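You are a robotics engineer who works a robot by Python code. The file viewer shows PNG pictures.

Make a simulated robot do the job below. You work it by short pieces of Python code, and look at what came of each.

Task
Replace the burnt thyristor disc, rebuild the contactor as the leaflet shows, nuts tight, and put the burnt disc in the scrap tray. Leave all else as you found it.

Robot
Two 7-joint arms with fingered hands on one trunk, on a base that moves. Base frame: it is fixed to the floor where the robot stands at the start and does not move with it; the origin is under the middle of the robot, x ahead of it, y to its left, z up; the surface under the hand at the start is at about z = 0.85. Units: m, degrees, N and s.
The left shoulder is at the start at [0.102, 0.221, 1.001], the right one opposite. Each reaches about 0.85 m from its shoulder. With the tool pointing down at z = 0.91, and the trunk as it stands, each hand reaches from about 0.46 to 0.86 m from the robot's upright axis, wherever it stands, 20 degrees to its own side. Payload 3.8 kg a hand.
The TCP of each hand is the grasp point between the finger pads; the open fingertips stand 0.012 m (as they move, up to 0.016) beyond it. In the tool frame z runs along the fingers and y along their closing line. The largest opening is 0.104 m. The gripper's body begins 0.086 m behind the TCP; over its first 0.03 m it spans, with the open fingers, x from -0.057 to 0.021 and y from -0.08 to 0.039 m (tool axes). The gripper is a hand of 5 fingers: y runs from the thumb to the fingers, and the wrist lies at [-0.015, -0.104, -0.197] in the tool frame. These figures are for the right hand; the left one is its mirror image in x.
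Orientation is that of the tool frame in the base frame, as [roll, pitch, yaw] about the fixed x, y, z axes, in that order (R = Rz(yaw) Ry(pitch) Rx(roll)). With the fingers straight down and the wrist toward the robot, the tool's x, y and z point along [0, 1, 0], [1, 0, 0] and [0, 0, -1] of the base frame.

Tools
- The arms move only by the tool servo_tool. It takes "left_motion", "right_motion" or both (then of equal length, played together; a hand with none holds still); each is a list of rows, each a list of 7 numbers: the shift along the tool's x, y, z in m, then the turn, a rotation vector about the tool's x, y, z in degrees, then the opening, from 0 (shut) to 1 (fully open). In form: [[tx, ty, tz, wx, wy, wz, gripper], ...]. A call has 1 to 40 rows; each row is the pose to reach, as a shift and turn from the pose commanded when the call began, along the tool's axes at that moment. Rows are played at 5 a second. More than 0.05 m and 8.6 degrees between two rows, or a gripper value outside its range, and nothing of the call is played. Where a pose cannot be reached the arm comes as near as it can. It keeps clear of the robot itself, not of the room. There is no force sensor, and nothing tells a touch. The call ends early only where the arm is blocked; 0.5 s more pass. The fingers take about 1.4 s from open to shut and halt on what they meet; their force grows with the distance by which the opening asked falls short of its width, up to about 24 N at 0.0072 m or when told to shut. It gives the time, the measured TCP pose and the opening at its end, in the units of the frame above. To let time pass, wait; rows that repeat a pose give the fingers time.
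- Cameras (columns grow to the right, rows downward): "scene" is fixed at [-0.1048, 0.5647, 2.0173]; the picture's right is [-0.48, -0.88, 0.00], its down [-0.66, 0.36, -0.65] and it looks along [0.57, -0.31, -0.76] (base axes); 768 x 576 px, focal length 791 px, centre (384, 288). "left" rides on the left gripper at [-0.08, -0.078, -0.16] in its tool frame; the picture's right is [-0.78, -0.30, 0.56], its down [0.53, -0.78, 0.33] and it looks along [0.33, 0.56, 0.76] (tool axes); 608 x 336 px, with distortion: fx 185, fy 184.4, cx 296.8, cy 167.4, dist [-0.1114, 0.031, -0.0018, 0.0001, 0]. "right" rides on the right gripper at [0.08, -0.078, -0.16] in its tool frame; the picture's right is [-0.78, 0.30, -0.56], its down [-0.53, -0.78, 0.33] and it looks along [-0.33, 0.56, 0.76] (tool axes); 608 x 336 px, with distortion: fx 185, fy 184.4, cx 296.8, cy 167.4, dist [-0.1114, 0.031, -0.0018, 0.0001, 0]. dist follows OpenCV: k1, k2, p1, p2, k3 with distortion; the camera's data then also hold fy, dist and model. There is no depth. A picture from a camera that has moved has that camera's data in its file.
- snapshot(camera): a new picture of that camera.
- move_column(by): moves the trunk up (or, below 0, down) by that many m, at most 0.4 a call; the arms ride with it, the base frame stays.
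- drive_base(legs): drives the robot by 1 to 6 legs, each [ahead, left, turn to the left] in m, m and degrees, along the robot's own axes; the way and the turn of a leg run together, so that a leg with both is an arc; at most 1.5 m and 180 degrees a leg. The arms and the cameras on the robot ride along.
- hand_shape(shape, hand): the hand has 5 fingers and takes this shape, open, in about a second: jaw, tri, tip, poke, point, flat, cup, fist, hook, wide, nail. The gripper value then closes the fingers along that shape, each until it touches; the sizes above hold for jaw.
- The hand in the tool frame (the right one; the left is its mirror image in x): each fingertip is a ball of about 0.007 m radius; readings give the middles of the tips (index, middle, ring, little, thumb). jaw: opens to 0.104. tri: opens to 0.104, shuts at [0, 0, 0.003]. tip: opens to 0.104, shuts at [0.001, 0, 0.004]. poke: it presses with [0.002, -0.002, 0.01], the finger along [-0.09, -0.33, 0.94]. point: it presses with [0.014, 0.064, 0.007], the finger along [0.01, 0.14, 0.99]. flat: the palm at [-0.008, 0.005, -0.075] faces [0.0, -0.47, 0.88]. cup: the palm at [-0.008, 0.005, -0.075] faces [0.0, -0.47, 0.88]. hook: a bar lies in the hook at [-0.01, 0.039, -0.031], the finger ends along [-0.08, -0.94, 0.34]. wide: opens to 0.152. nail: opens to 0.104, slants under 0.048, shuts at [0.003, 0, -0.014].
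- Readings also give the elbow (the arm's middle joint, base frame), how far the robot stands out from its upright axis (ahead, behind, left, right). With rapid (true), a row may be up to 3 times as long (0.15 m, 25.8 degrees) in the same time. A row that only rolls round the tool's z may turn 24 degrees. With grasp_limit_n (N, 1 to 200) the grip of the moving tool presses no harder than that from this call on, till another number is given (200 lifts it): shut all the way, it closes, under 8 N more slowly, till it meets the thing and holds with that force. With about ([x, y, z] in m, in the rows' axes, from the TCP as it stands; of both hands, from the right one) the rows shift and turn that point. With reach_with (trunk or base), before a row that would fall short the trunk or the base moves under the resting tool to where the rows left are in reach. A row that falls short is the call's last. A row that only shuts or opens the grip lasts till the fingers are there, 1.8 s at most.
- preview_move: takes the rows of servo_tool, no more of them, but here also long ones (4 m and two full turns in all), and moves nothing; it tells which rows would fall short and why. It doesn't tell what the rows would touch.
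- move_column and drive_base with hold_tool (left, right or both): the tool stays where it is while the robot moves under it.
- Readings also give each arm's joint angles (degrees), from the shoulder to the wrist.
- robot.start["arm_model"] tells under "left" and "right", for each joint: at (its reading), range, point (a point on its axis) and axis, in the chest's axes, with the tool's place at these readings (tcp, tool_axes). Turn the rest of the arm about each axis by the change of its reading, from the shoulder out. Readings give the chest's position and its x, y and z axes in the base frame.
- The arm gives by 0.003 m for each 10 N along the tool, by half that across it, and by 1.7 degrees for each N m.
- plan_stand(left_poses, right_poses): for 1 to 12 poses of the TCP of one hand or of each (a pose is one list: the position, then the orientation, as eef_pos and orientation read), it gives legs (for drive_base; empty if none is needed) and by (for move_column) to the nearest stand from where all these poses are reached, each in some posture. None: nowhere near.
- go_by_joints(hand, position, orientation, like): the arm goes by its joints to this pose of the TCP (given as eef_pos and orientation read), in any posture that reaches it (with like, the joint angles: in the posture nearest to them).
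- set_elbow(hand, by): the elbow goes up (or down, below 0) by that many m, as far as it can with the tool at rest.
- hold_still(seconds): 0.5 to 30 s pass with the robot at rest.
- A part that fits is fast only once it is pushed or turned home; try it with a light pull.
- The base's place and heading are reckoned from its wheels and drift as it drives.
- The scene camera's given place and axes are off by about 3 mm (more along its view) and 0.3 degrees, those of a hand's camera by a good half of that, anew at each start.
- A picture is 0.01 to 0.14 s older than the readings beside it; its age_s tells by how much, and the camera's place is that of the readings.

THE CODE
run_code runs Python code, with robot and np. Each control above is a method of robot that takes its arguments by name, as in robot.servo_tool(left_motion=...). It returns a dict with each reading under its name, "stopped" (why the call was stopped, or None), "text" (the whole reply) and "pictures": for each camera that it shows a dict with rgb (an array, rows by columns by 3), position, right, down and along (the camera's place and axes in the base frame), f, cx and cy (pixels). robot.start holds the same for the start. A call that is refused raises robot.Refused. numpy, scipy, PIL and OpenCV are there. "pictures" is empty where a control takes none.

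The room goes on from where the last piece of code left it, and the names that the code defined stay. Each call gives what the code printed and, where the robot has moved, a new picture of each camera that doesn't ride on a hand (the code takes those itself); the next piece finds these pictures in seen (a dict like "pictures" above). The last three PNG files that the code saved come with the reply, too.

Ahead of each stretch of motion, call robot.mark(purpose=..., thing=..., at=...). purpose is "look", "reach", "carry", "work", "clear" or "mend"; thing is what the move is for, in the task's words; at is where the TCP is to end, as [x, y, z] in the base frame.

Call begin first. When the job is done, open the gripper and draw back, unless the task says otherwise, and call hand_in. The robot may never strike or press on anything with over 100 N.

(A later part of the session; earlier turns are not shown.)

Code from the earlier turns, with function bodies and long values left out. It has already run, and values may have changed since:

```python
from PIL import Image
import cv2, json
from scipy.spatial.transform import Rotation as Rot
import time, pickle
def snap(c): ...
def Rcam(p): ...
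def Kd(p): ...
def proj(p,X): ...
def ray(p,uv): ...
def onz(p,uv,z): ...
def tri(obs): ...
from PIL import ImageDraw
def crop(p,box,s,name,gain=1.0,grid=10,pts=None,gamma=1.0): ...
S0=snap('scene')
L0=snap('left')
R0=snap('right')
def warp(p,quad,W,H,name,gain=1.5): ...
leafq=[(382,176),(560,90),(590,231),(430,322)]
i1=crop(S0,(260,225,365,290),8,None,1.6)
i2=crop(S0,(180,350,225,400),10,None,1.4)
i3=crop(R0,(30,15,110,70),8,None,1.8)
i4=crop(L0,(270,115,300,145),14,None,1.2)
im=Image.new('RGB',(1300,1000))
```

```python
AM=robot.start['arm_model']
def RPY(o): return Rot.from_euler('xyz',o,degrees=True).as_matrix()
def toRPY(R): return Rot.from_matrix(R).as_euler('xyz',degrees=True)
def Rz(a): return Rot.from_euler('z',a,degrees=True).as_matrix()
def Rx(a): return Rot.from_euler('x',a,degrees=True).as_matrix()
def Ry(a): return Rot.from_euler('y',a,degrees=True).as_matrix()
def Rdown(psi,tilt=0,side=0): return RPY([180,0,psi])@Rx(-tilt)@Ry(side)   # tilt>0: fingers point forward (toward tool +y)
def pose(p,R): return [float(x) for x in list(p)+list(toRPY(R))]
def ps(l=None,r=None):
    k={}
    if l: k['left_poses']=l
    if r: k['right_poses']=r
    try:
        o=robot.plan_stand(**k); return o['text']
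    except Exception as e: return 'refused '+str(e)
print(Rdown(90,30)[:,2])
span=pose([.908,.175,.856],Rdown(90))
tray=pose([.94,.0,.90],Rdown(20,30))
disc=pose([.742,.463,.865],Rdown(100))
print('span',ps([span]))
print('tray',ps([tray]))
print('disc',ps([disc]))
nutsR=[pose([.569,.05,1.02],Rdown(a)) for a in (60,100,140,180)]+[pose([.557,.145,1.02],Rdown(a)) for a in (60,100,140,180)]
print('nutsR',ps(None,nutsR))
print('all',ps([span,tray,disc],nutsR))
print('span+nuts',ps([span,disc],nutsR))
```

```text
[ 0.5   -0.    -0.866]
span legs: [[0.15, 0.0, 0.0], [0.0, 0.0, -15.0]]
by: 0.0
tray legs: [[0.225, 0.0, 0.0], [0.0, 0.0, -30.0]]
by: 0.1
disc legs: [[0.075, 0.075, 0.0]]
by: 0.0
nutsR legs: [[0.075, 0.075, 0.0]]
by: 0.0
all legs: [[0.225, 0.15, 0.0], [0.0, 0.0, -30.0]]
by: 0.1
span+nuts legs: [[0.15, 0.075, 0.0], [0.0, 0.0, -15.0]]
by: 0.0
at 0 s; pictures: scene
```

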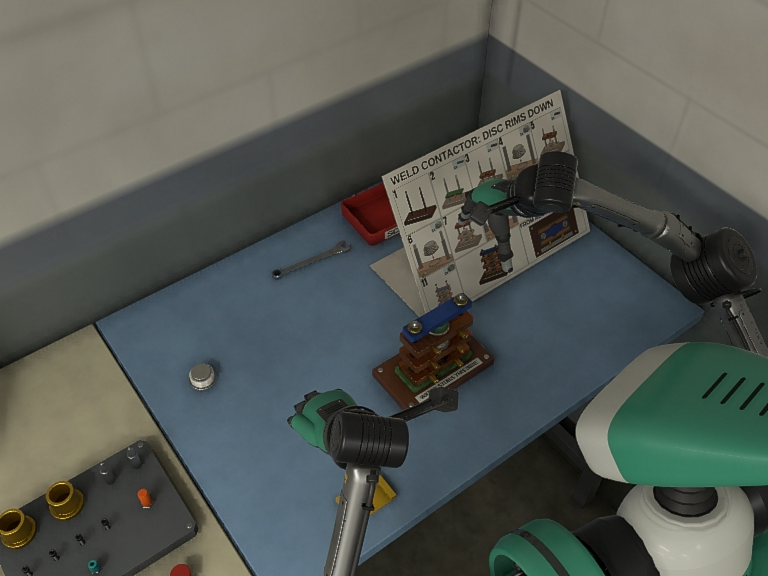

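```python
from scipy.optimize import least_squares
def rodr(a,t):
    K=np.array([[0,-a[2],a[1]],[a[2],0,-a[0]],[-a[1],a[0],0]]); return np.eye(3)+np.sin(t)*K+(1-np.cos(t))*K@K
MD={h:dict(at=np.array(AM[h]['at']),rng=np.array(AM[h]['range']),pt=np.array(AM[h]['point']),ax=np.array([np.array(a)/np.linalg.norm(a) for a in AM[h]['axis']]),tcp=np.array(AM[h]['tcp']),R=np.array(AM[h]['tool_axes']).T) for h in ('left','right')}
def fk(h,q):
    m=MD[h]; R=np.eye(3); t=np.zeros(3); P=[];A=[]
    for i in range(7):
        P.append(R@m['pt'][i]+t);A.append(R@m['ax'][i])
        Ri=rodr(m['ax'][i],np.radians(q[i]-m['at'][i])); t=t+R@(m['pt'][i]-Ri@m['pt'][i]); R=R@Ri
    return R@m['tcp']+t,R@m['R'],np.array(P),np.array(A)
def ik(h,p,R,chest,q0,n=60):
    cp,cR=chest; p=cR.T@(np.array(p)-cp); R=cR.T@R; m=MD[h]; q=np.array(q0,float); mid=m['rng'].mean(1); half=(m['rng'][:,1]-m['rng'][:,0])/2
    for it in range(n):
        x,Rr,P,A=fk(h,q); e=np.r_[p-x,0.25*Rot.from_matrix(R@Rr.T).as_rotvec()]
        J=np.vstack([np.cross(A,x-P).T,0.25*A.T]); Ji=J.T@np.linalg.inv(J@J.T+1e-4*np.eye(6))
        z=(q-mid)/half; g=-0.15*z**7 if it<n-12 else np.zeros(7)
        dq=Ji@e+(np.eye(7)-Ji@J)@g; s=np.abs(dq).max()
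        if s>.3: dq*=.3/s
        q=np.clip(q+np.degrees(dq),m['rng'][:,0]+2,m['rng'][:,1]-2)
    x,Rr,P,A=fk(h,q); err=np.linalg.norm(np.r_[p-x,0.25*Rot.from_matrix(R@Rr.T).as_rotvec()])
    return q,err,(cR@P.T).T+cp
def chest_guess(bx,by,hd,up):
    f=1-up/0.356
    return np.array([bx,by,0])+Rz(hd)@np.array([0.0703*f,0,1.0131+up]),Rz(hd)@Ry(18.94*f)
def yawrange(h,p,ch,tilt=0,c=None):
    c=c or (110 if h=='right' else 70)
    q0,e,_=ik(h,p,Rdown(c,tilt),ch,MD[h]['at'],90)
    if e>.002: return None
    out=[]
    for s in (-10,10):
        q=q0;a=c
        while abs(a-c)<200:
            q2,e,_=ik(h,p,Rdown(a+s,tilt),ch,q,25)
            if e>.002:break
            q=q2;a+=s
        out.append(a)
    return out
t0=time.time()
for bx,by,up in [(0,.08,0),(0,.08,.1),(0,.08,.2),(.06,.08,.1),(.06,.08,.2),(.12,.08,.2),(.12,.08,.3)]:
    ch=chest_guess(bx,by,0,up)
    print((bx,by,up),'R nutR',yawrange('right',[.569,.05,1.02],ch),'R nutL',yawrange('right',[.557,.145,1.02],ch),'R tab',yawrange('right',[.48,-.12,.86],ch),'L nutL',yawrange('left',[.557,.145,1.02],ch),'L sp',yawrange('left',[.46,.05,1.02],ch),'L rest',yawrange('left',[.405,.315,.865],ch,c=97),'L disc',yawrange('left',[.742,.463,.865],ch,c=100))
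print(time.time()-t0)
```

```text
(0, 0.08, 0) R nutR [10, 140] R nutL [30, 140] R tab [-90, 130] L nutL [0, 90] L sp None L rest None L disc [50, 140]
(0, 0.08, 0.1) R nutR [-10, 140] R nutL [10, 140] R tab [-90, 130] L nutL [-10, 90] L sp None L rest None L disc [80, 120]
(0, 0.08, 0.2) R nutR [-20, 140] R nutL [10, 140] R tab [-90, 130] L nutL [0, 80] L sp None L rest [-103, 187] L disc [80, 140]
(0.06, 0.08, 0.1) R nutR [-20, 140] R nutL [0, 150] R tab None L nutL [-30, 100] L sp None L rest None L disc [30, 200]
(0.06, 0.08, 0.2) R nutR [-90, 140] R nutL [-10, 150] R tab [-90, 130] L nutL [-20, 90] L sp None L rest None L disc [50, 180]
(0.12, 0.08, 0.2) R nutR [-90, 150] R nutL [-90, 160] R tab None L nutL [-40, 100] L sp None L rest None L disc [20, 210]
(0.12, 0.08, 0.3) R nutR [-90, 150] R nutL [-90, 160] R tab None L nutL [-130, 180] L sp [-130, 150] L rest [-103, 207] L disc [50, 180]
4.504860162734985
at 0 s; pictures: none, as the robot has not moved
```

```python
crop(L0,(300,60,608,336),4,'a.png',2.2,grid=20,gamma=.8)
crop(S0,(380,330,768,576),3,'b.png',2.2,grid=20,gamma=.8)
for uv in [(376,248),(388,236),(520,148),(540,128),(500,130)]: print(uv,onz(L0,uv,.02))
for uv in [(585,500),(605,480),(550,440)]: print(uv,onz(S0,uv,.02))
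for z in (.86,.9,1.0,1.1,1.2,1.3):
    print(z,ps([pose([.908,.175,z],Rdown(90))]).replace('\n',' '), '|', ps([pose([.405,.315,z],Rdown(97))]).replace('\n',' '))
```

```text
(376, 248) [0.3566 0.5329 0.02  ]
(388, 236) [0.3904 0.4349 0.02  ]
(520, 148) [ 0.4944 -0.3711  0.02  ]
(540, 128) [ 0.5406 -0.4876  0.02  ]
(500, 130) [ 0.6216 -0.3863  0.02  ]
(585, 500) [ 0.4779 -0.3757  0.02  ]
(605, 480) [ 0.4984 -0.4611  0.02  ]
(550, 440) [ 0.6726 -0.4032  0.02  ]
0.86 legs: [[0.15, 0.0, 0.0], [0.0, 0.0, -15.0]] by: 0.0 | legs: [] by: 0.1
0.9 legs: [[0.15, 0.0, 0.0], [0.0, 0.0, -15.0]] by: 0.0 | legs: [] by: -0.1
1.0 legs: [[0.15, 0.0, 0.0], [0.0, 0.0, -30.0]] by: 0.0 | legs: [] by: 0.0
1.1 legs: [[0.225, 0.0, 0.0], [0.0, 0.0, -15.0]] by: 0.1 | legs: [] by: 0.0
1.2 legs: [[0.225, 0.0, 0.0], [0.0, 0.0, -30.0]] by: 0.1 | legs: [] by: 0.0
1.3 legs: [[0.15, -0.075, 0.0], [0.0, 0.0, -60.0]] by: 0.3 | legs: [] by: 0.1
at 0 s; pictures: scene, a.png, b.png
```

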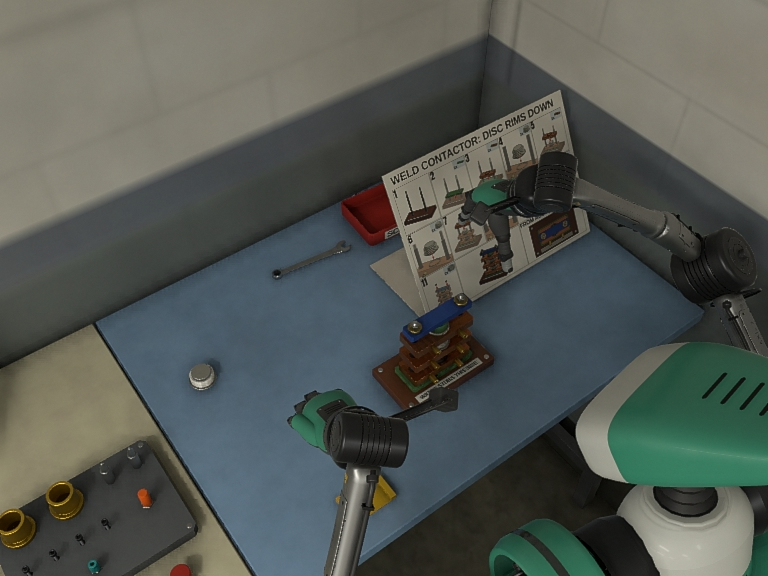

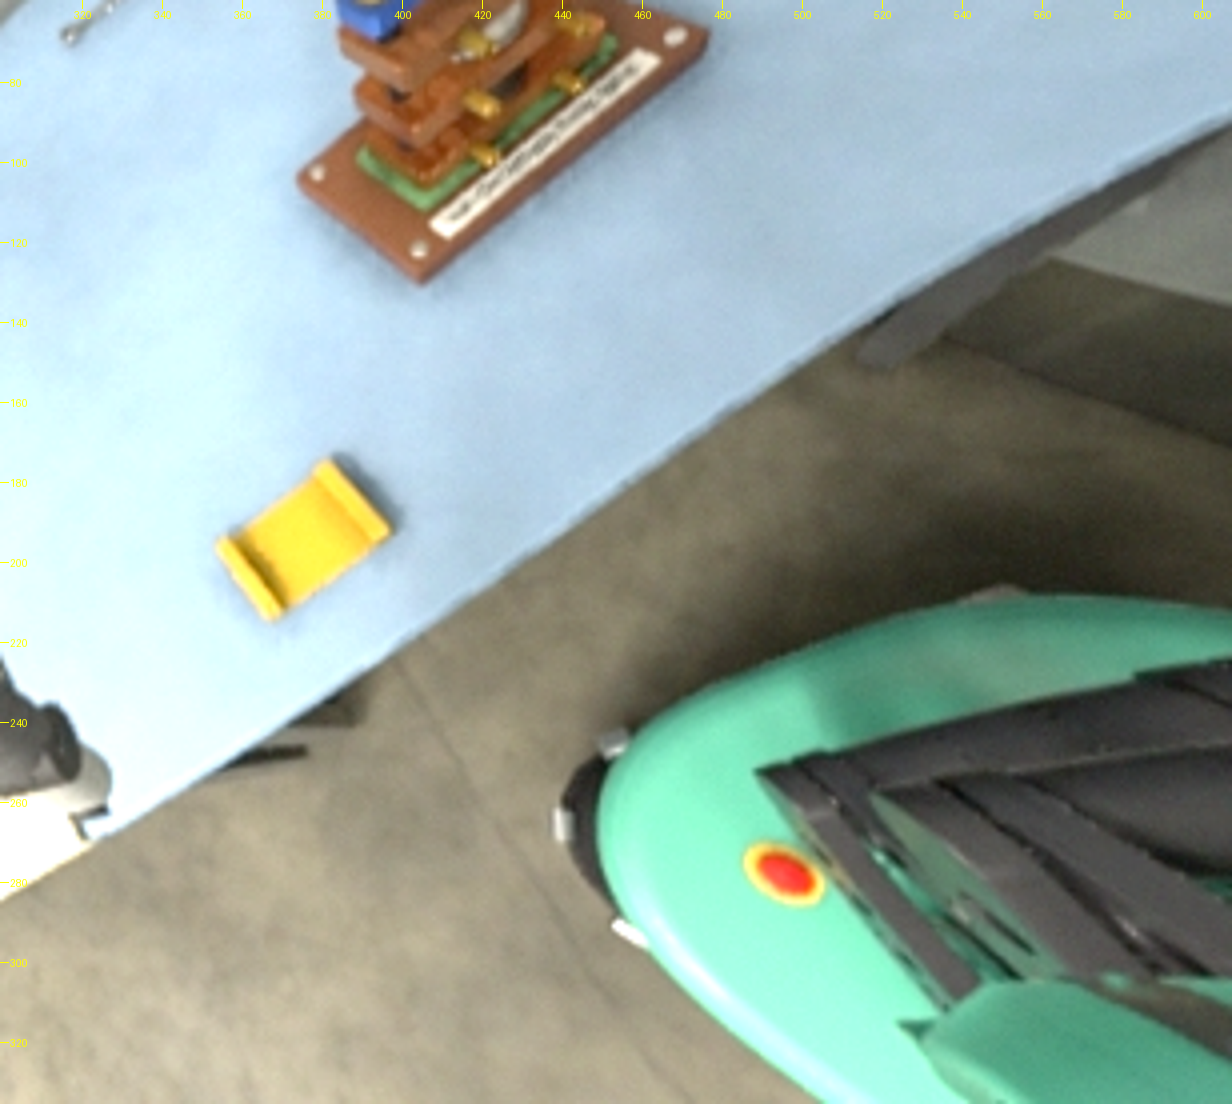

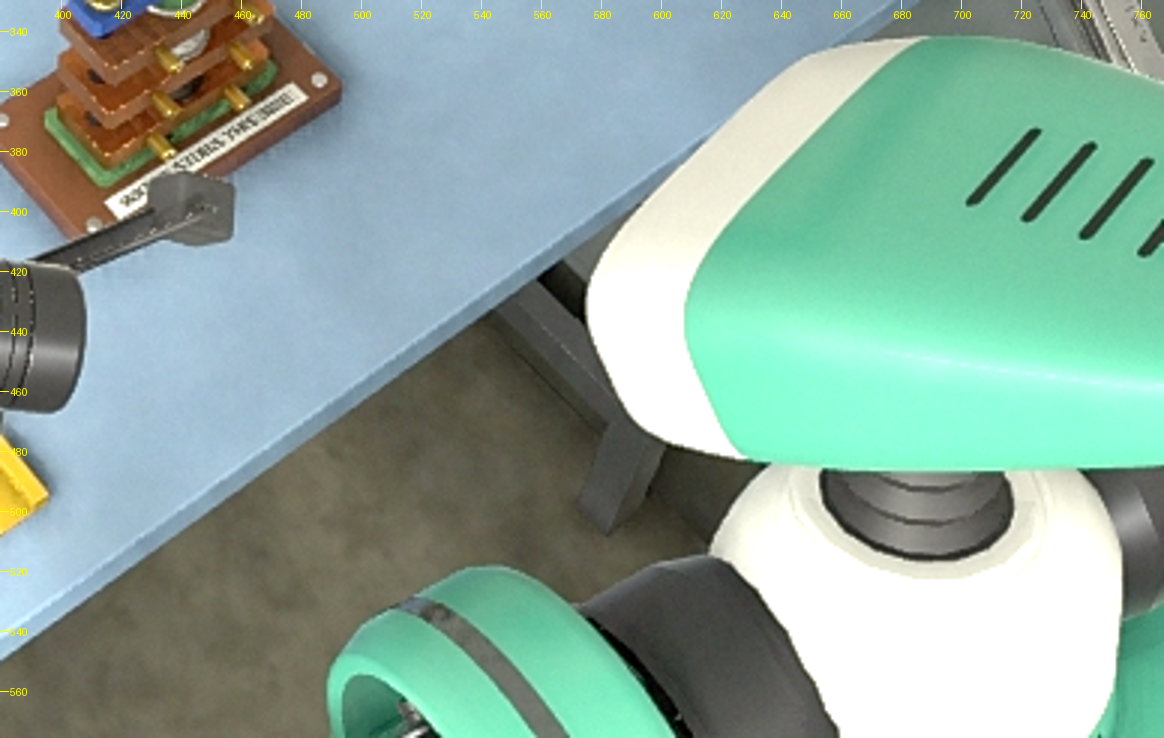

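```python
from scipy.spatial.transform import Slerp
ST={'r':robot.start}; CMD={}; GRIP={'left':1.0,'right':1.0}; LOG=[]
def meas(h,r=None):
    r=r or ST['r']; return np.array(r[h+'_eef_pos'],float),RPY(r[h+'_orientation'])
def chest(r=None):
    r=r or ST['r']; return np.array(r['chest position']),np.array(r['chest axes']).T
def sync(hs=('left','right')):
    for h in hs: CMD[h]=meas(h)
def upd(r,show=True,hs=('left','right')):
    ST['r']=r; LOG.append({k:v for k,v in r.items() if k!='pictures'})
    if r.get('stopped'): print('STOPPED:',r['stopped'])
    if show:
        for h in hs:
            p,R=meas(h); s='%s t=%.1f p=%s o=%s w=%.4f q=%s'%(h,r['time_s'],p,np.array(r[h+'_orientation']),r[h+'_gripper_width'],np.round(r[h+'_joint angles']).astype(int).tolist())
            if h in CMD: s+=' | err mm %s deg %s'%(((p-CMD[h][0])*1e3).round(1),np.degrees(Rot.from_matrix(R@CMD[h][1].T).as_rotvec()).round(1))
            print(s)
    return r
sync()
def ang(R1,R2): return np.degrees(np.linalg.norm(Rot.from_matrix(R1.T@R2).as_rotvec()))
def path(h,wps,v=.035,w=7.,blend=0.0,start=None,n=None):
    """wps: list of (p,R,g); None keeps the last. Returns absolute rows; corners are rounded, start and end eased."""
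    p,R=(start or CMD[h])[:2]; g=GRIP[h] if start is None else start[2]
    P=[np.array(p)];Rs=[R];G=[g];T=[0.]
    for a in wps:
        a=list(a)+[None]*(4-len(a))
        p2=P[-1] if a[0] is None else np.array(a[0],float); R2=Rs[-1] if a[1] is None else a[1]; g2=G[-1] if a[2] is None else a[2]
        vv=a[3] or v
        T.append(T[-1]+max(np.linalg.norm(p2-P[-1])/vv,ang(Rs[-1],R2)/w,.3)); P.append(p2);Rs.append(R2);G.append(g2)
    P=np.array(P);T=np.array(T); sl=Slerp(T,Rot.from_matrix(np.array(Rs)))
    N=n or int(np.ceil(T[-1]+(1 if T[-1]>2 else 0)))
    k=np.arange(1,N+1)-0.0
    if N>3:
        wts=np.ones(N); wts[0]=wts[-1]=.5; ts=np.cumsum(wts)/wts.sum()*T[-1]
    else: ts=k/N*T[-1]
    out=[]
    for i,t in enumerate(ts):
        t=min(t,T[-1]); b=min(blend,t,T[-1]-t); tt=np.clip(t+np.linspace(-b,b,7),0,T[-1])
        out.append((np.array([np.interp(tt,T,P[:,j]).mean() for j in range(3)]),sl(tt).mean().as_matrix(),float(np.interp(t,T,G))))
    return out
def rel(h,rows):
    p0,R0=CMD[h]
    return [[float(x) for x in np.r_[R0.T@(p-p0),np.degrees(Rot.from_matrix(R0.T@R).as_rotvec()),np.clip(g,0,1)]] for p,R,g in rows]
def play(L=None,R=None,show=True,**kw):
    d={h:list(x) for h,x in (('left',L),('right',R)) if x}
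    N=max(len(x) for x in d.values())
    for h in d: d[h]+= [d[h][-1]]*(N-len(d[h]))
    for i in range(0,N,40):
        r=robot.servo_tool(**{h+'_motion':rel(h,x[i:i+40]) for h,x in d.items()},**kw)
        for h,x in d.items():
            e=x[i:i+40][-1]; CMD[h]=(np.array(e[0]),e[1]); GRIP[h]=e[2]
        upd(r,show and (i+40>=N or r.get('stopped')),tuple(d))
        if r.get('stopped'):
            print(r['text'][:600]); raise RuntimeError('stopped')
    return r
def prev(L=None,R=None):
    d={h:list(x) for h,x in (('left',L),('right',R)) if x}
    N=max(len(x) for x in d.values())
    for h in d: d[h]+= [d[h][-1]]*(N-len(d[h]))
    idx=np.unique(np.round(np.linspace(0,N-1,min(N,40))).astype(int))
    return robot.preview_move(**{h+'_motion':rel(h,[x[i] for i in idx]) for h,x in d.items()})['text']
def mark(purpose,thing,at): robot.mark(purpose=purpose,thing=thing,at=[float(x) for x in at])
PICS={}
def shot(name,cams=('scene','left','right')):
    for c in cams:
        p=dict(snap(c)); p['cam']=c; p['state']={k:v for k,v in ST['r'].items() if k not in('pictures','arm_model','text')}; PICS[name,c[0]]=p
    return [PICS[name,c[0]] for c in cams]
shot('start')
mark('reach','spanner',[.908,.175,.856])
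r=upd(robot.move_column(by=0.12)); sync()
print(r['text'])
```

```text
left t=2.1 p=[0.3611 0.3632 1.2336] o=[179.9   0.3  89.9] w=0.1037 q=[37, 101, 22, 114, 106, -97, 28] | err mm [ -0.6  -1.9 117.1] deg [-0.3  0.  -0.1]
right t=2.1 p=[0.5741 0.0095 1.246 ] o=[-179.8   -0.3   89.9] w=0.1037 q=[128, 10, -78, 64, -101, 95, -128] | err mm [  0.5   1.5 118.5] deg [0.3 0.2 0. ]
time_s: 2.1
left_eef_pos: [0.3611, 0.3632, 1.2336]
left_orientation: [179.9, 0.3, 89.9]
left_gripper_width: 0.1037
left_shape: jaw
left_fingertips: [[-0.0055, 0.0579, 0.0026], [0.0111, 0.0587, 0.004], [0.028, 0.0599, -0.0004], [0.0426, 0.0568, -0.0185], [-0.0001, -0.0598, 0.0017]]
left_joint angles: [36.8, 101.2, 21.5, 113.9, 105.6, -96.6, 27.9]
left_elbow: [0.0448, 0.5051, 1.2136]
right_eef_pos: [0.5741, 0.0095, 1.246]
right_orientation: [-179.8, -0.3, 89.9]
right_gripper_width: 0.1037
right_shape: jaw
right_fingertips: [[0.0065, 0.0581, 0.0031], [-0.0108, 0.0589, 0.0038], [-0.0277, 0.0593, -0.0001], [-0.0436, 0.0576, -0.02], [0.0, -0.0583, 0.0015]]
right_joint angles: [127.6, 10.5, -78.5, 63.6, -101.2, 95.4, -128.1]
right_elbow: [0.306, -0.2463, 1.2883]
trunk travel left (down, up): [-0.22, 0.236]
robot x, y, heading: [-0.0054, -0.0011, -0.0]
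stands out: [0.651, 0.316, 0.577, 0.319]
chest position: [0.0142, -0.0012, 1.1456]
chest axes: [[0.9888, 0.0, -0.149], [0.0, 1.0, -0.0001], [0.149, 0.0001, 0.9888]]
at 2 s; pictures: scene
```

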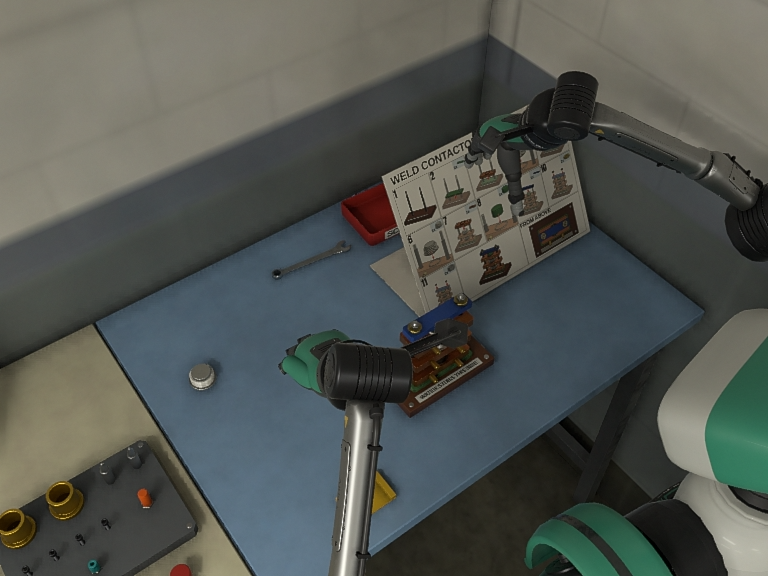

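```python
S1,L1,R1=shot('up')
warp(S1,leafq,1500,1200,'a.png')
Image.fromarray(np.vstack([L1['rgb'],R1['rgb']])).resize((1216,1344),Image.BICUBIC).save('b.png')
def chest_guess(bx,by,hd,up):
    x=np.interp(up,[0,.12,.22,.356],[.0703,.0196,-.024,-.024]); z=np.interp(up,[0,.12,.22,.356],[1.0131,1.1456,1.249,1.385]); t=np.interp(up,[0,.12,.22,.356],[18.94,8.57,0,0])
    return np.array([bx,by,0])+Rz(hd)@np.array([x,0,z]),Rz(hd)@Ry(t)
for b in [(.13,.06,-15,.12),(.15,.08,-10,.12),(.15,.08,-20,.12),(.18,.08,-20,.12),(.18,.08,-30,.12)]:
    ch=chest_guess(*b)
    print(b,[ (lambda o:(o[0].round(0).tolist(),round(o[1],4)))(ik('left',p,R,ch,MD['left']['at'],90)) for p,R in [([.908,.175,.856],Rdown(90)),([.908,.175,.98],Rdown(90)),([.935,.0,.89],Rdown(20,35))]])
for bx,by,hd,up in [(0,.08,0,.12),(.04,.08,0,.12),(.04,.08,7,.12),(.08,.08,7,.12),(.06,.1,0,.2)]:
    ch=chest_guess(bx,by,hd,up)
    print((bx,by,hd,up),'R nutR',yawrange('right',[.569,.05,1.02],ch),'R nutL',yawrange('right',[.557,.145,1.02],ch),'R tab',yawrange('right',[.48,-.12,.86],ch,c=98),'L nutL',yawrange('left',[.557,.145,1.02],ch),'L sp',yawrange('left',[.46,.05,1.02],ch,c=10),'L rest',yawrange('left',[.405,.315,.865],ch,c=97),'L disc',yawrange('left',[.742,.463,.865],ch,c=100))
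```

```text
(0.13, 0.06, -15, 0.12) [([-64.0, 145.0, 42.0, 59.0, 92.0, -35.0, 51.0], np.float64(0.0582)), ([-58.0, 145.0, 52.0, 61.0, 94.0, -49.0, 43.0], np.float64(0.0017)), ([73.0, 13.0, -26.0, 24.0, 100.0, -57.0, -83.0], np.float64(0.0416))]
(0.15, 0.08, -10, 0.12) [([-64.0, 145.0, 50.0, 62.0, 85.0, -39.0, 57.0], np.float64(0.12)), ([-64.0, 145.0, 66.0, 61.0, 84.0, -55.0, 46.0], np.float64(0.0568)), ([83.0, 1.0, -27.0, 4.0, 102.0, -57.0, -93.0], np.float64(0.0434))]
(0.15, 0.08, -20, 0.12) [([59.0, 39.0, -38.0, 72.0, 32.0, -71.0, 37.0], np.float64(0.0)), ([-49.0, 137.0, 44.0, 74.0, 90.0, -49.0, 53.0], np.float64(0.0)), ([78.0, 14.0, -16.0, 12.0, 94.0, -60.0, -90.0], np.float64(0.0001))]
(0.18, 0.08, -20, 0.12) [([55.0, 44.0, -39.0, 82.0, 33.0, -73.0, 42.0], np.float64(0.0)), ([-44.0, 134.0, 41.0, 84.0, 85.0, -50.0, 59.0], np.float64(0.0)), ([60.0, 21.0, -19.0, 46.0, 93.0, -56.0, -71.0], np.float64(0.0))]
(0.18, 0.08, -30, 0.12) [([36.0, 55.0, -18.0, 92.0, 34.0, -75.0, 43.0], np.float64(0.0)), ([61.0, 66.0, -37.0, 94.0, 49.0, -83.0, 46.0], np.float64(0.0)), ([45.0, 30.0, -2.0, 62.0, 87.0, -59.0, -65.0], np.float64(0.0))]
(0, 0.08, 0, 0.12) R nutR [0, 130] R nutL [20, 140] R tab [-102, 128] L nutL [10, 80] L sp None L rest None L disc [80, 140]
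(0.04, 0.08, 0, 0.12) R nutR [-20, 140] R nutL [10, 150] R tab [-102, 128] L nutL [-10, 90] L sp [0, 40] L rest None L disc [60, 170]
(0.04, 0.08, 7, 0.12) R nutR [-30, 140] R nutL [0, 150] R tab [-102, 128] L nutL None L sp None L rest None L disc None
(0.08, 0.08, 7, 0.12) R nutR [-90, 140] R nutL [-20, 150] R tab None L nutL [10, 70] L sp None L rest None L disc [50, 180]
(0.06, 0.1, 0, 0.2) R nutR [-30, 140] R nutL [-10, 140] R tab [-102, 128] L nutL None L sp None L rest [-103, 187] L disc [70, 150]
at 2 s; pictures: a.png, b.png
```

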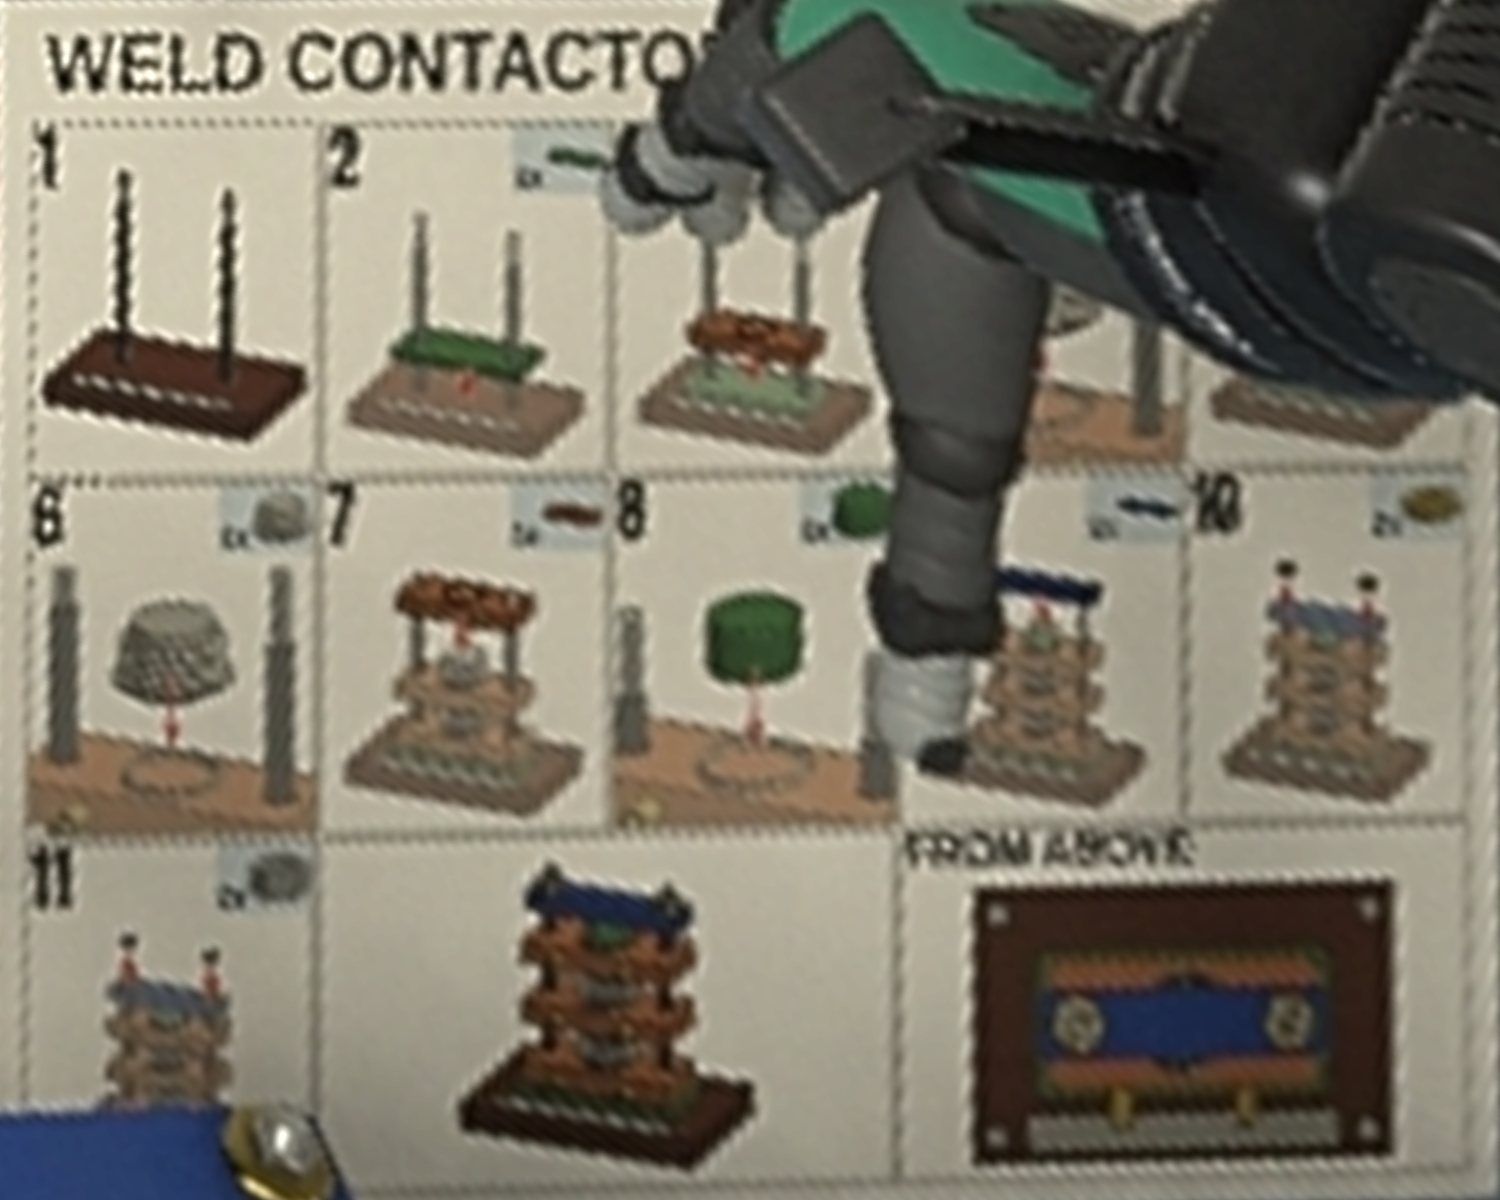

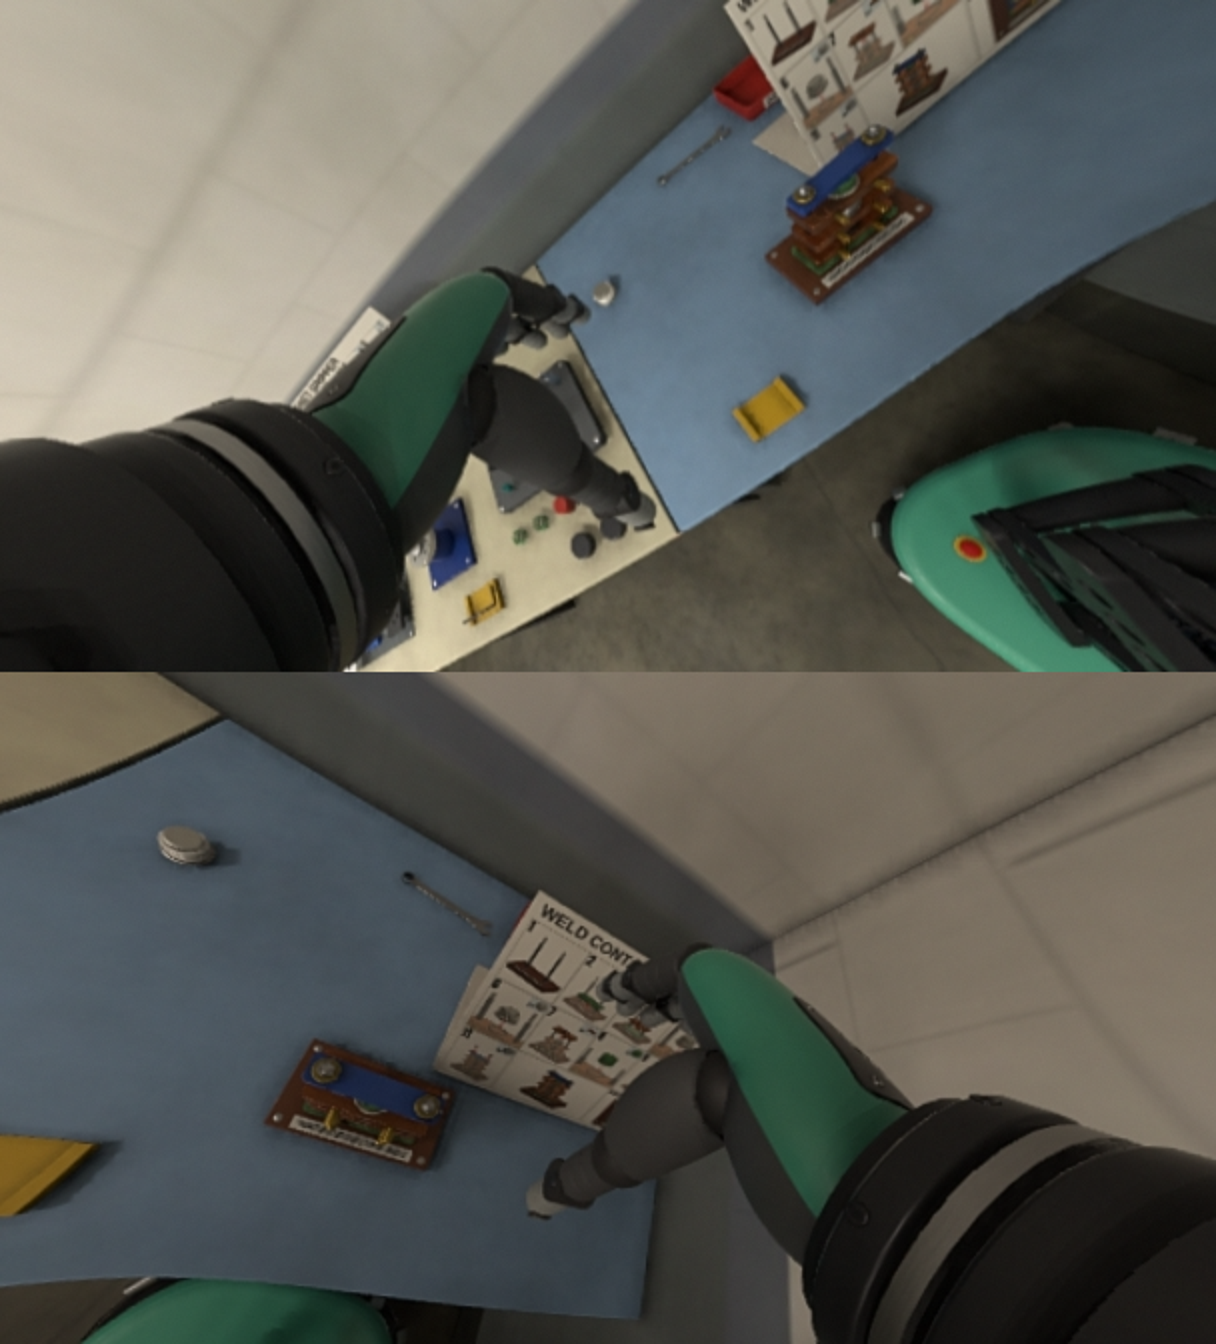

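```python
mark('reach','spanner',[.908,.175,.856])
r=upd(robot.drive_base(legs=[[.149,.109,-20]])); sync()
print(r['text'])
S2,L2,R2=shot('far')
Image.fromarray(np.vstack([L2['rgb'],R2['rgb']])).resize((1216,1344),Image.BICUBIC).save('b.png')
```

```text
left t=4.6 p=[0.6342 0.2989 1.2359] o=[-179.9    0.    70. ] w=0.1037 q=[36, 102, 22, 114, 106, -97, 28] | err mm [273.1 -64.3   2.3] deg [  0.3   0.1 -19.9]
right t=4.6 p=[ 0.7122 -0.1071  1.2473] o=[179.9  -0.2  70.1] w=0.1037 q=[128, 10, -78, 64, -101, 95, -128] | err mm [ 138.1 -116.6    1.3] deg [ -0.2  -0.3 -19.8]
time_s: 4.6
left_eef_pos: [0.6342, 0.2989, 1.2359]
left_orientation: [-179.9, 0.0, 70.0]
left_gripper_width: 0.1037
left_shape: jaw
left_fingertips: [[-0.0055, 0.0579, 0.0026], [0.0111, 0.0587, 0.004], [0.028, 0.0599, -0.0004], [0.0426, 0.0568, -0.0185], [-0.0001, -0.0598, 0.0017]]
left_joint angles: [36.5, 101.8, 21.7, 113.6, 105.9, -96.6, 27.7]
left_elbow: [0.3863, 0.5429, 1.2185]
right_eef_pos: [0.7122, -0.1071, 1.2473]
right_orientation: [179.9, -0.2, 70.1]
right_gripper_width: 0.1037
right_shape: jaw
right_fingertips: [[0.0065, 0.0581, 0.0031], [-0.0108, 0.0589, 0.0038], [-0.0277, 0.0593, -0.0001], [-0.0436, 0.0576, -0.02], [0.0, -0.0583, 0.0015]]
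right_joint angles: [127.8, 10.5, -78.5, 63.7, -101.3, 95.4, -128.1]
right_elbow: [0.3722, -0.2571, 1.2872]
trunk travel left (down, up): [-0.219, 0.237]
robot x, y, heading: [0.1729, 0.0802, -19.7]
stands out: [0.649, 0.37, 0.576, 0.331]
chest position: [0.1826, 0.0762, 1.1453]
chest axes: [[0.9299, -0.3369, -0.1475], [0.3406, 0.9402, 0.0001], [0.1387, -0.0503, 0.9891]]
at 5 s; pictures: scene, b.png
```

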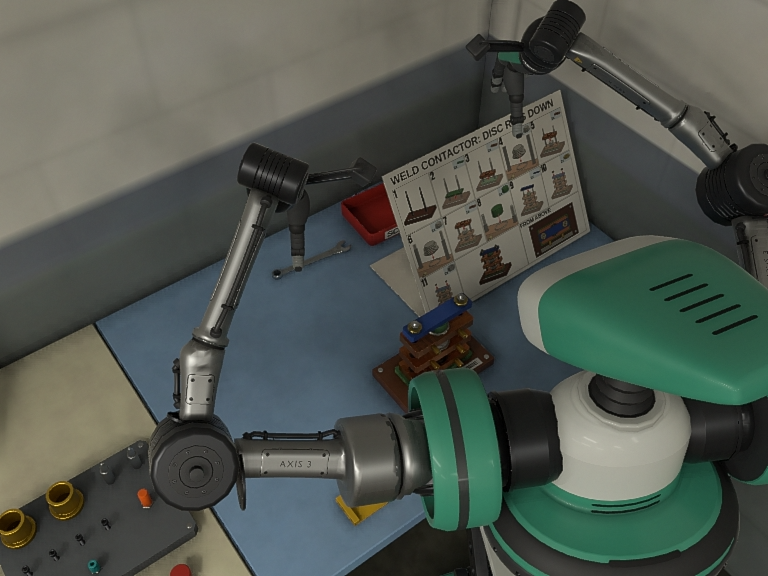

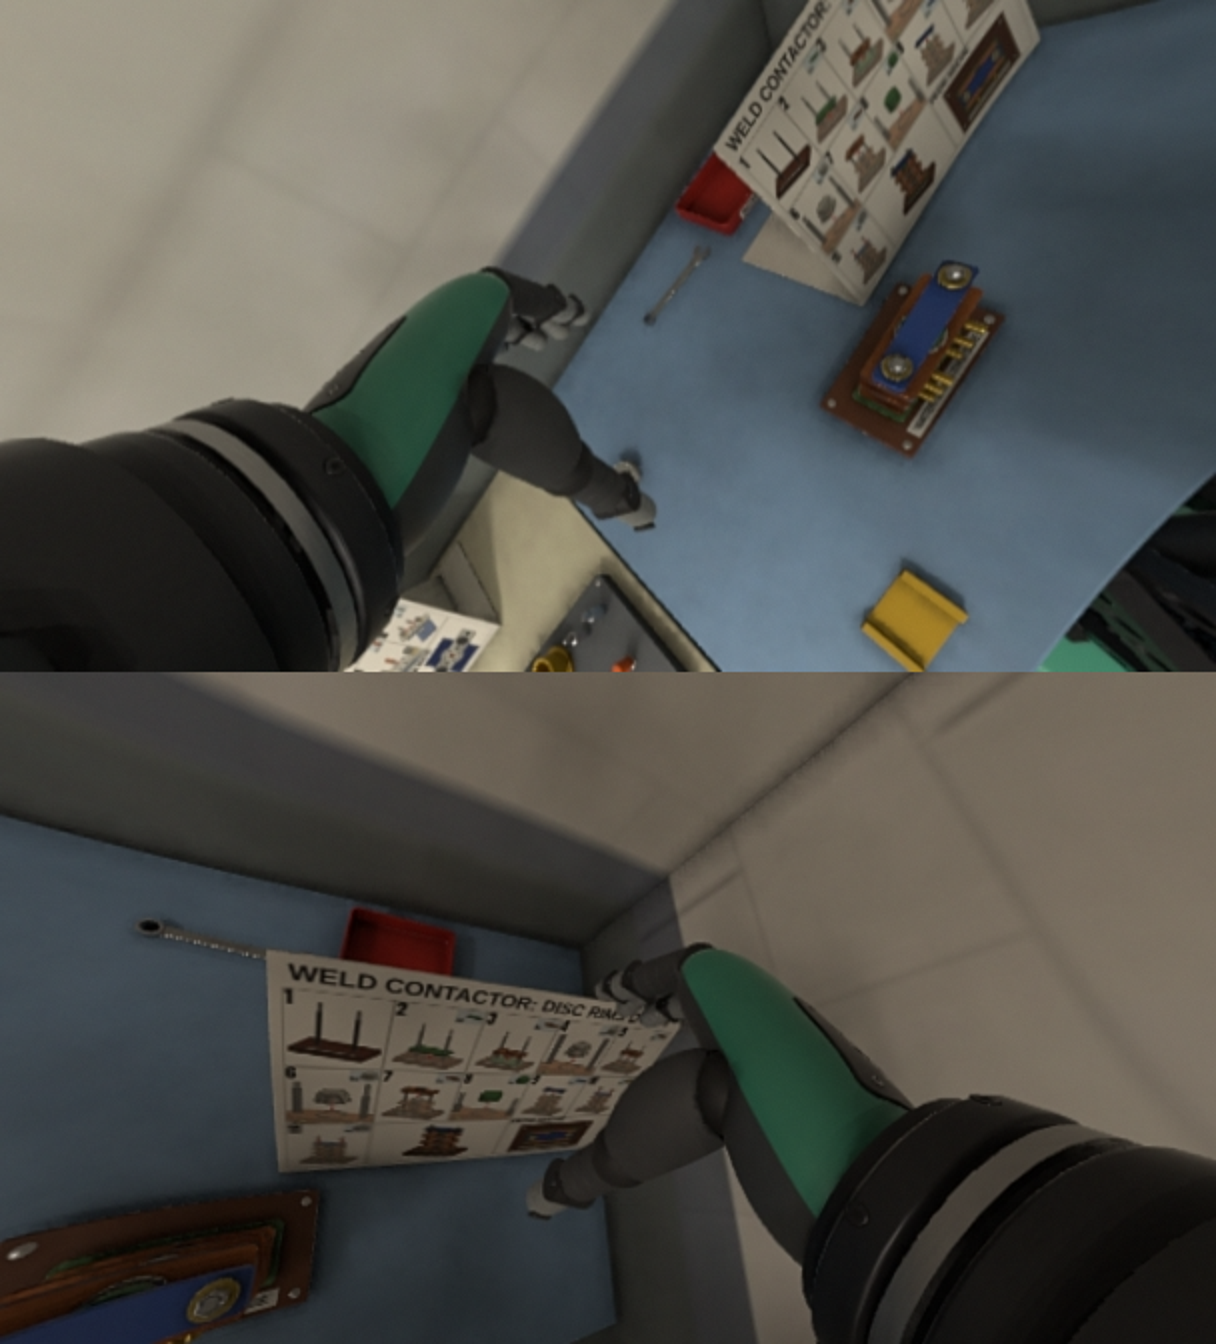

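```python
rows=path('left',[([.84,.275,1.06],Rdown(84),None),([.897,.225,.935],Rdown(90),None)],v=.04,blend=1.5)
print(prev(L=rows+[(np.array([.908,.175,.856]),Rdown(90),1.)]))
```

```text
every row is in reach
left fingertips at the last pose, as now bent (base frame): [[0.966, 0.17, 0.852], [0.967, 0.187, 0.851], [0.968, 0.204, 0.855], [0.965, 0.219, 0.874], [0.849, 0.175, 0.853]]
at 5 s; pictures: scene
```

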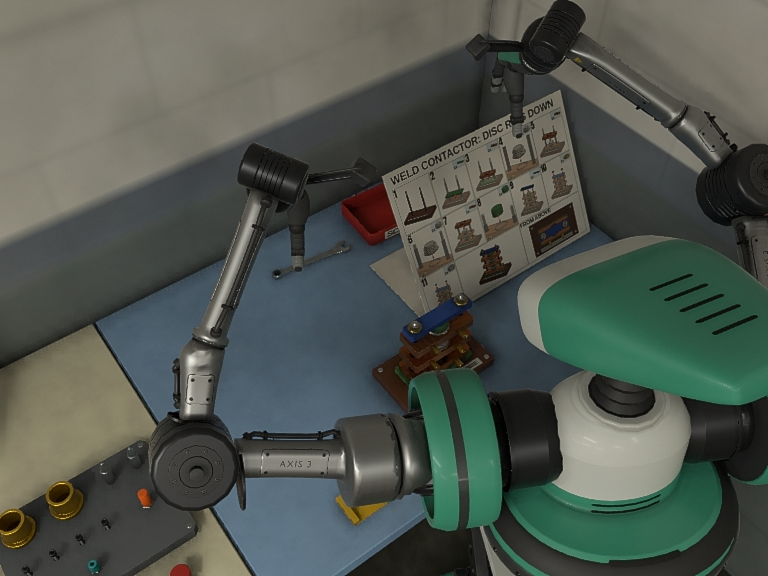

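```python
mark('reach','spanner',[.897,.225,.935])
rows=path('left',[([.84,.275,1.06],Rdown(84),.7),([.897,.225,.935],Rdown(90),.45)],v=.04,blend=1.5)
r=play(L=rows)
print(r['left_fingertips'],r['left_elbow'],r['chest position'])
S3,L3,R3=shot('sp_hover')
crop(L3,(220,90,440,280),6,'a.png',1.3)
crop(R3,(50,100,170,160),8,'b.png',1.8)
```

```text
left t=7.5 p=[0.8977 0.2245 0.9332] o=[-179.7   -0.2   90. ] w=0.0424 q=[-41, 136, 25, 85, 90, -38, 59] | err mm [ 0.7 -0.5 -1.8] deg [0.2 0.3 0. ]
[[-0.0064, 0.0278, 0.0034], [0.0111, 0.0309, 0.0027], [0.0269, 0.0306, 0.0009], [0.0412, 0.037, -0.0122], [0.0003, -0.0241, 0.002]] [0.5332, 0.3931, 1.2612] [0.1847, 0.0752, 1.1463]
at 7 s; pictures: scene, a.png, b.png
```

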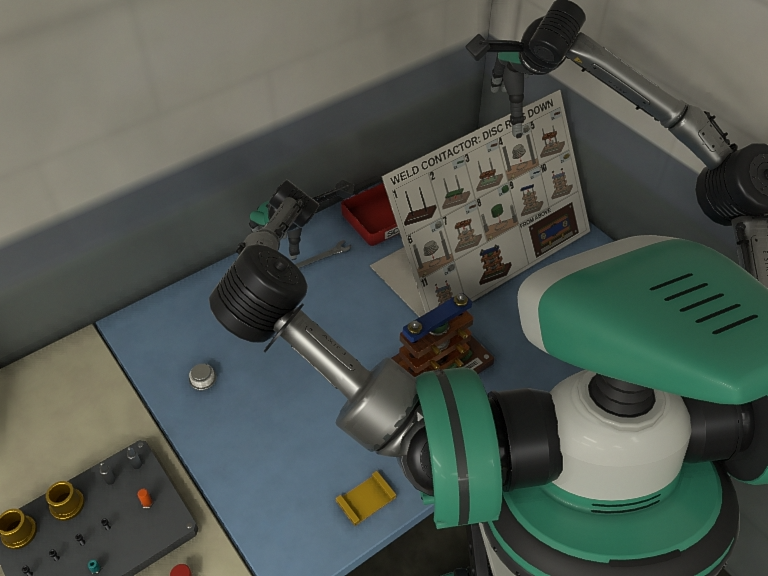

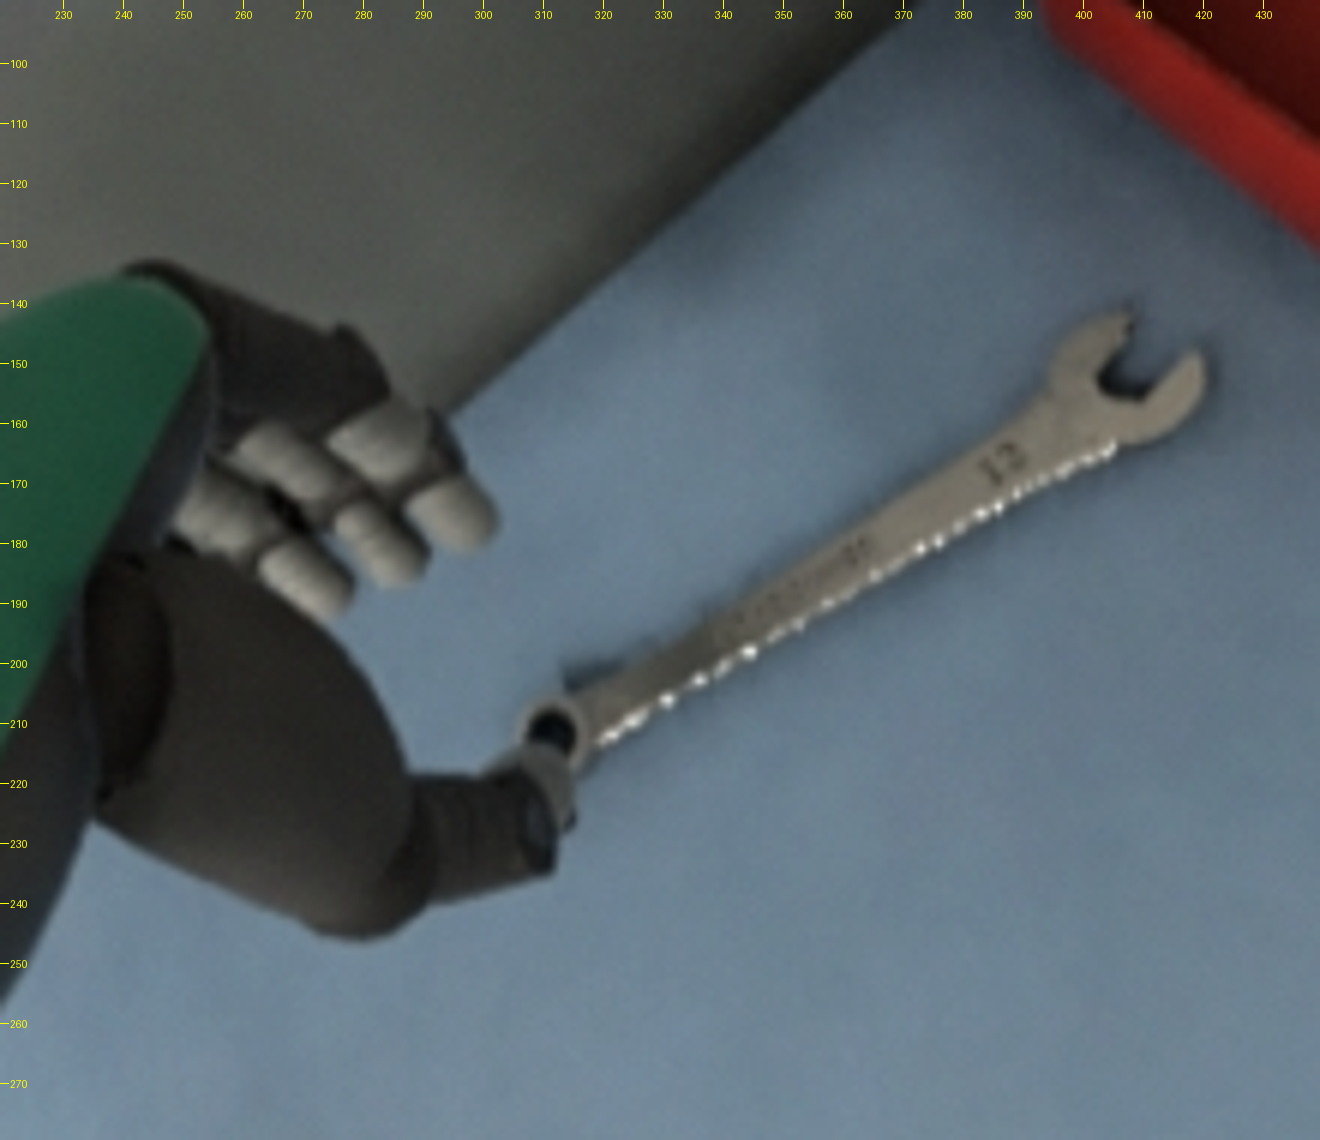

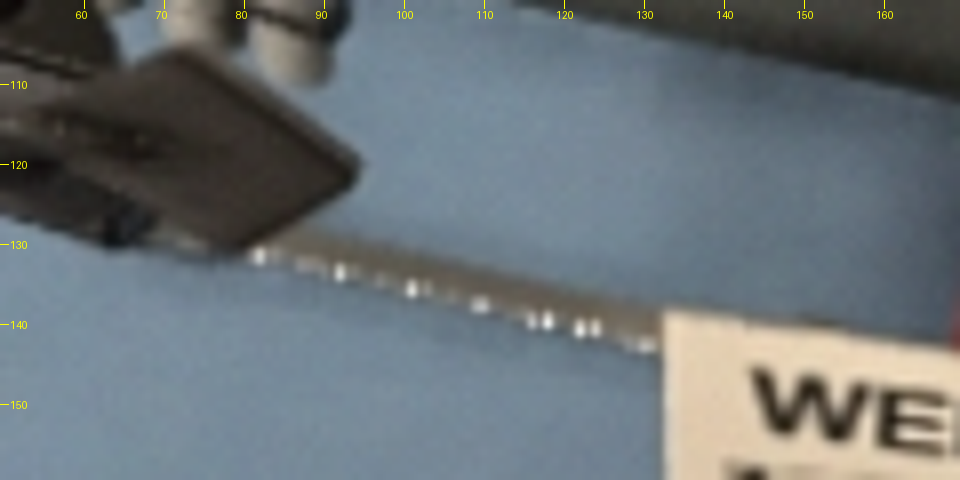

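```python
def ortho(p,c,size,z,mmpx=.2,gain=1.5,yaw=0,tick=0.01,pts=None,gamma=1.):
    """top view: up = +X (turned by yaw), left = +Y"""
    W=int(size[1]*1e3/mmpx);H=int(size[0]*1e3/mmpx)
    jj,ii=np.meshgrid(np.arange(W),np.arange(H))
    loc=np.stack([(H/2-ii)*mmpx/1e3,(W/2-jj)*mmpx/1e3,0*ii],-1).reshape(-1,3)
    X=loc@Rz(yaw).T+np.array([c[0],c[1],z])
    uv=projf(p,X).reshape(H,W,2).astype(np.float32)
    a=cv2.remap(p['rgb'],uv[...,0],uv[...,1],cv2.INTER_CUBIC)
    im=Image.fromarray((255*np.clip(a/255*gain,0,1)**gamma).astype(np.uint8)); d=ImageDraw.Draw(im)
    if tick:
        k=int(max(size)/tick)
        for i in range(-k,k+1):
            o=i*tick*1e3/mmpx
            d.line([W/2-o,0,W/2-o,7],fill='yellow'); d.text((W/2-o-8,8),'%d'%round(i*tick*1e3),fill='yellow')
            d.line([0,H/2-o,7,H/2-o],fill='yellow'); d.text((9,H/2-o-5),'%d'%round(i*tick*1e3),fill='yellow')
        d.line([W/2-5,H/2,W/2+5,H/2],fill='red'); d.line([W/2,H/2-5,W/2,H/2+5],fill='red')
    if pts is not None:
        for q in np.atleast_2d(pts):
            l=Rz(yaw).T@np.array([q[0]-c[0],q[1]-c[1],0]); x=W/2-l[1]*1e3/mmpx;y=H/2-l[0]*1e3/mmpx
            d.ellipse([x-1,y-1,x+1,y+1],fill='magenta')
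    return im
def projf(p,X):
    X=np.atleast_2d(np.array(X,float)); K,d=Kd(p); Xc=(X-p['position'])@Rcam(p)
    x=Xc[:,0]/Xc[:,2];y=Xc[:,1]/Xc[:,2];r2=x*x+y*y; f=1+d[0]*r2+d[1]*r2**2+d[4]*r2**3
    xd=x*f+2*d[2]*x*y+d[3]*(r2+2*x*x); yd=y*f+d[2]*(r2+2*y*y)+2*d[3]*x*y
    return np.stack([K[0,0]*xd+K[0,2],K[1,1]*yd+K[1,2]],1)
proj=projf
def stack(ims,name,horiz=False):
    if horiz:
        im=Image.new('RGB',(sum(i.width+4 for i in ims),max(i.height for i in ims)));o=0
        for i in ims: im.paste(i,(o,0));o+=i.width+4
    else:
        im=Image.new('RGB',(max(i.width for i in ims),sum(i.height+4 for i in ims)));o=0
        for i in ims: im.paste(i,(0,o));o+=i.height+4
    if name: im.save(name)
    return im
stack([ortho(p,(.908,.175),(.05,.21),.854,.17,g) for p,g in ((L3,1.5),(S0,1.7),(R2,2.),(L2,1.5))],'a.png')
stack([crop(L3,(298,195,328,225),20,None,2.0,gamma=.7),crop(R2,(62,115,92,140),20,None,2.5,gamma=.7)],'b.png',True)
crop(L3,(380,130,430,180),20,'c.png',1.6)
```

```text
at 7 s; pictures: a.png, b.png, c.png
```

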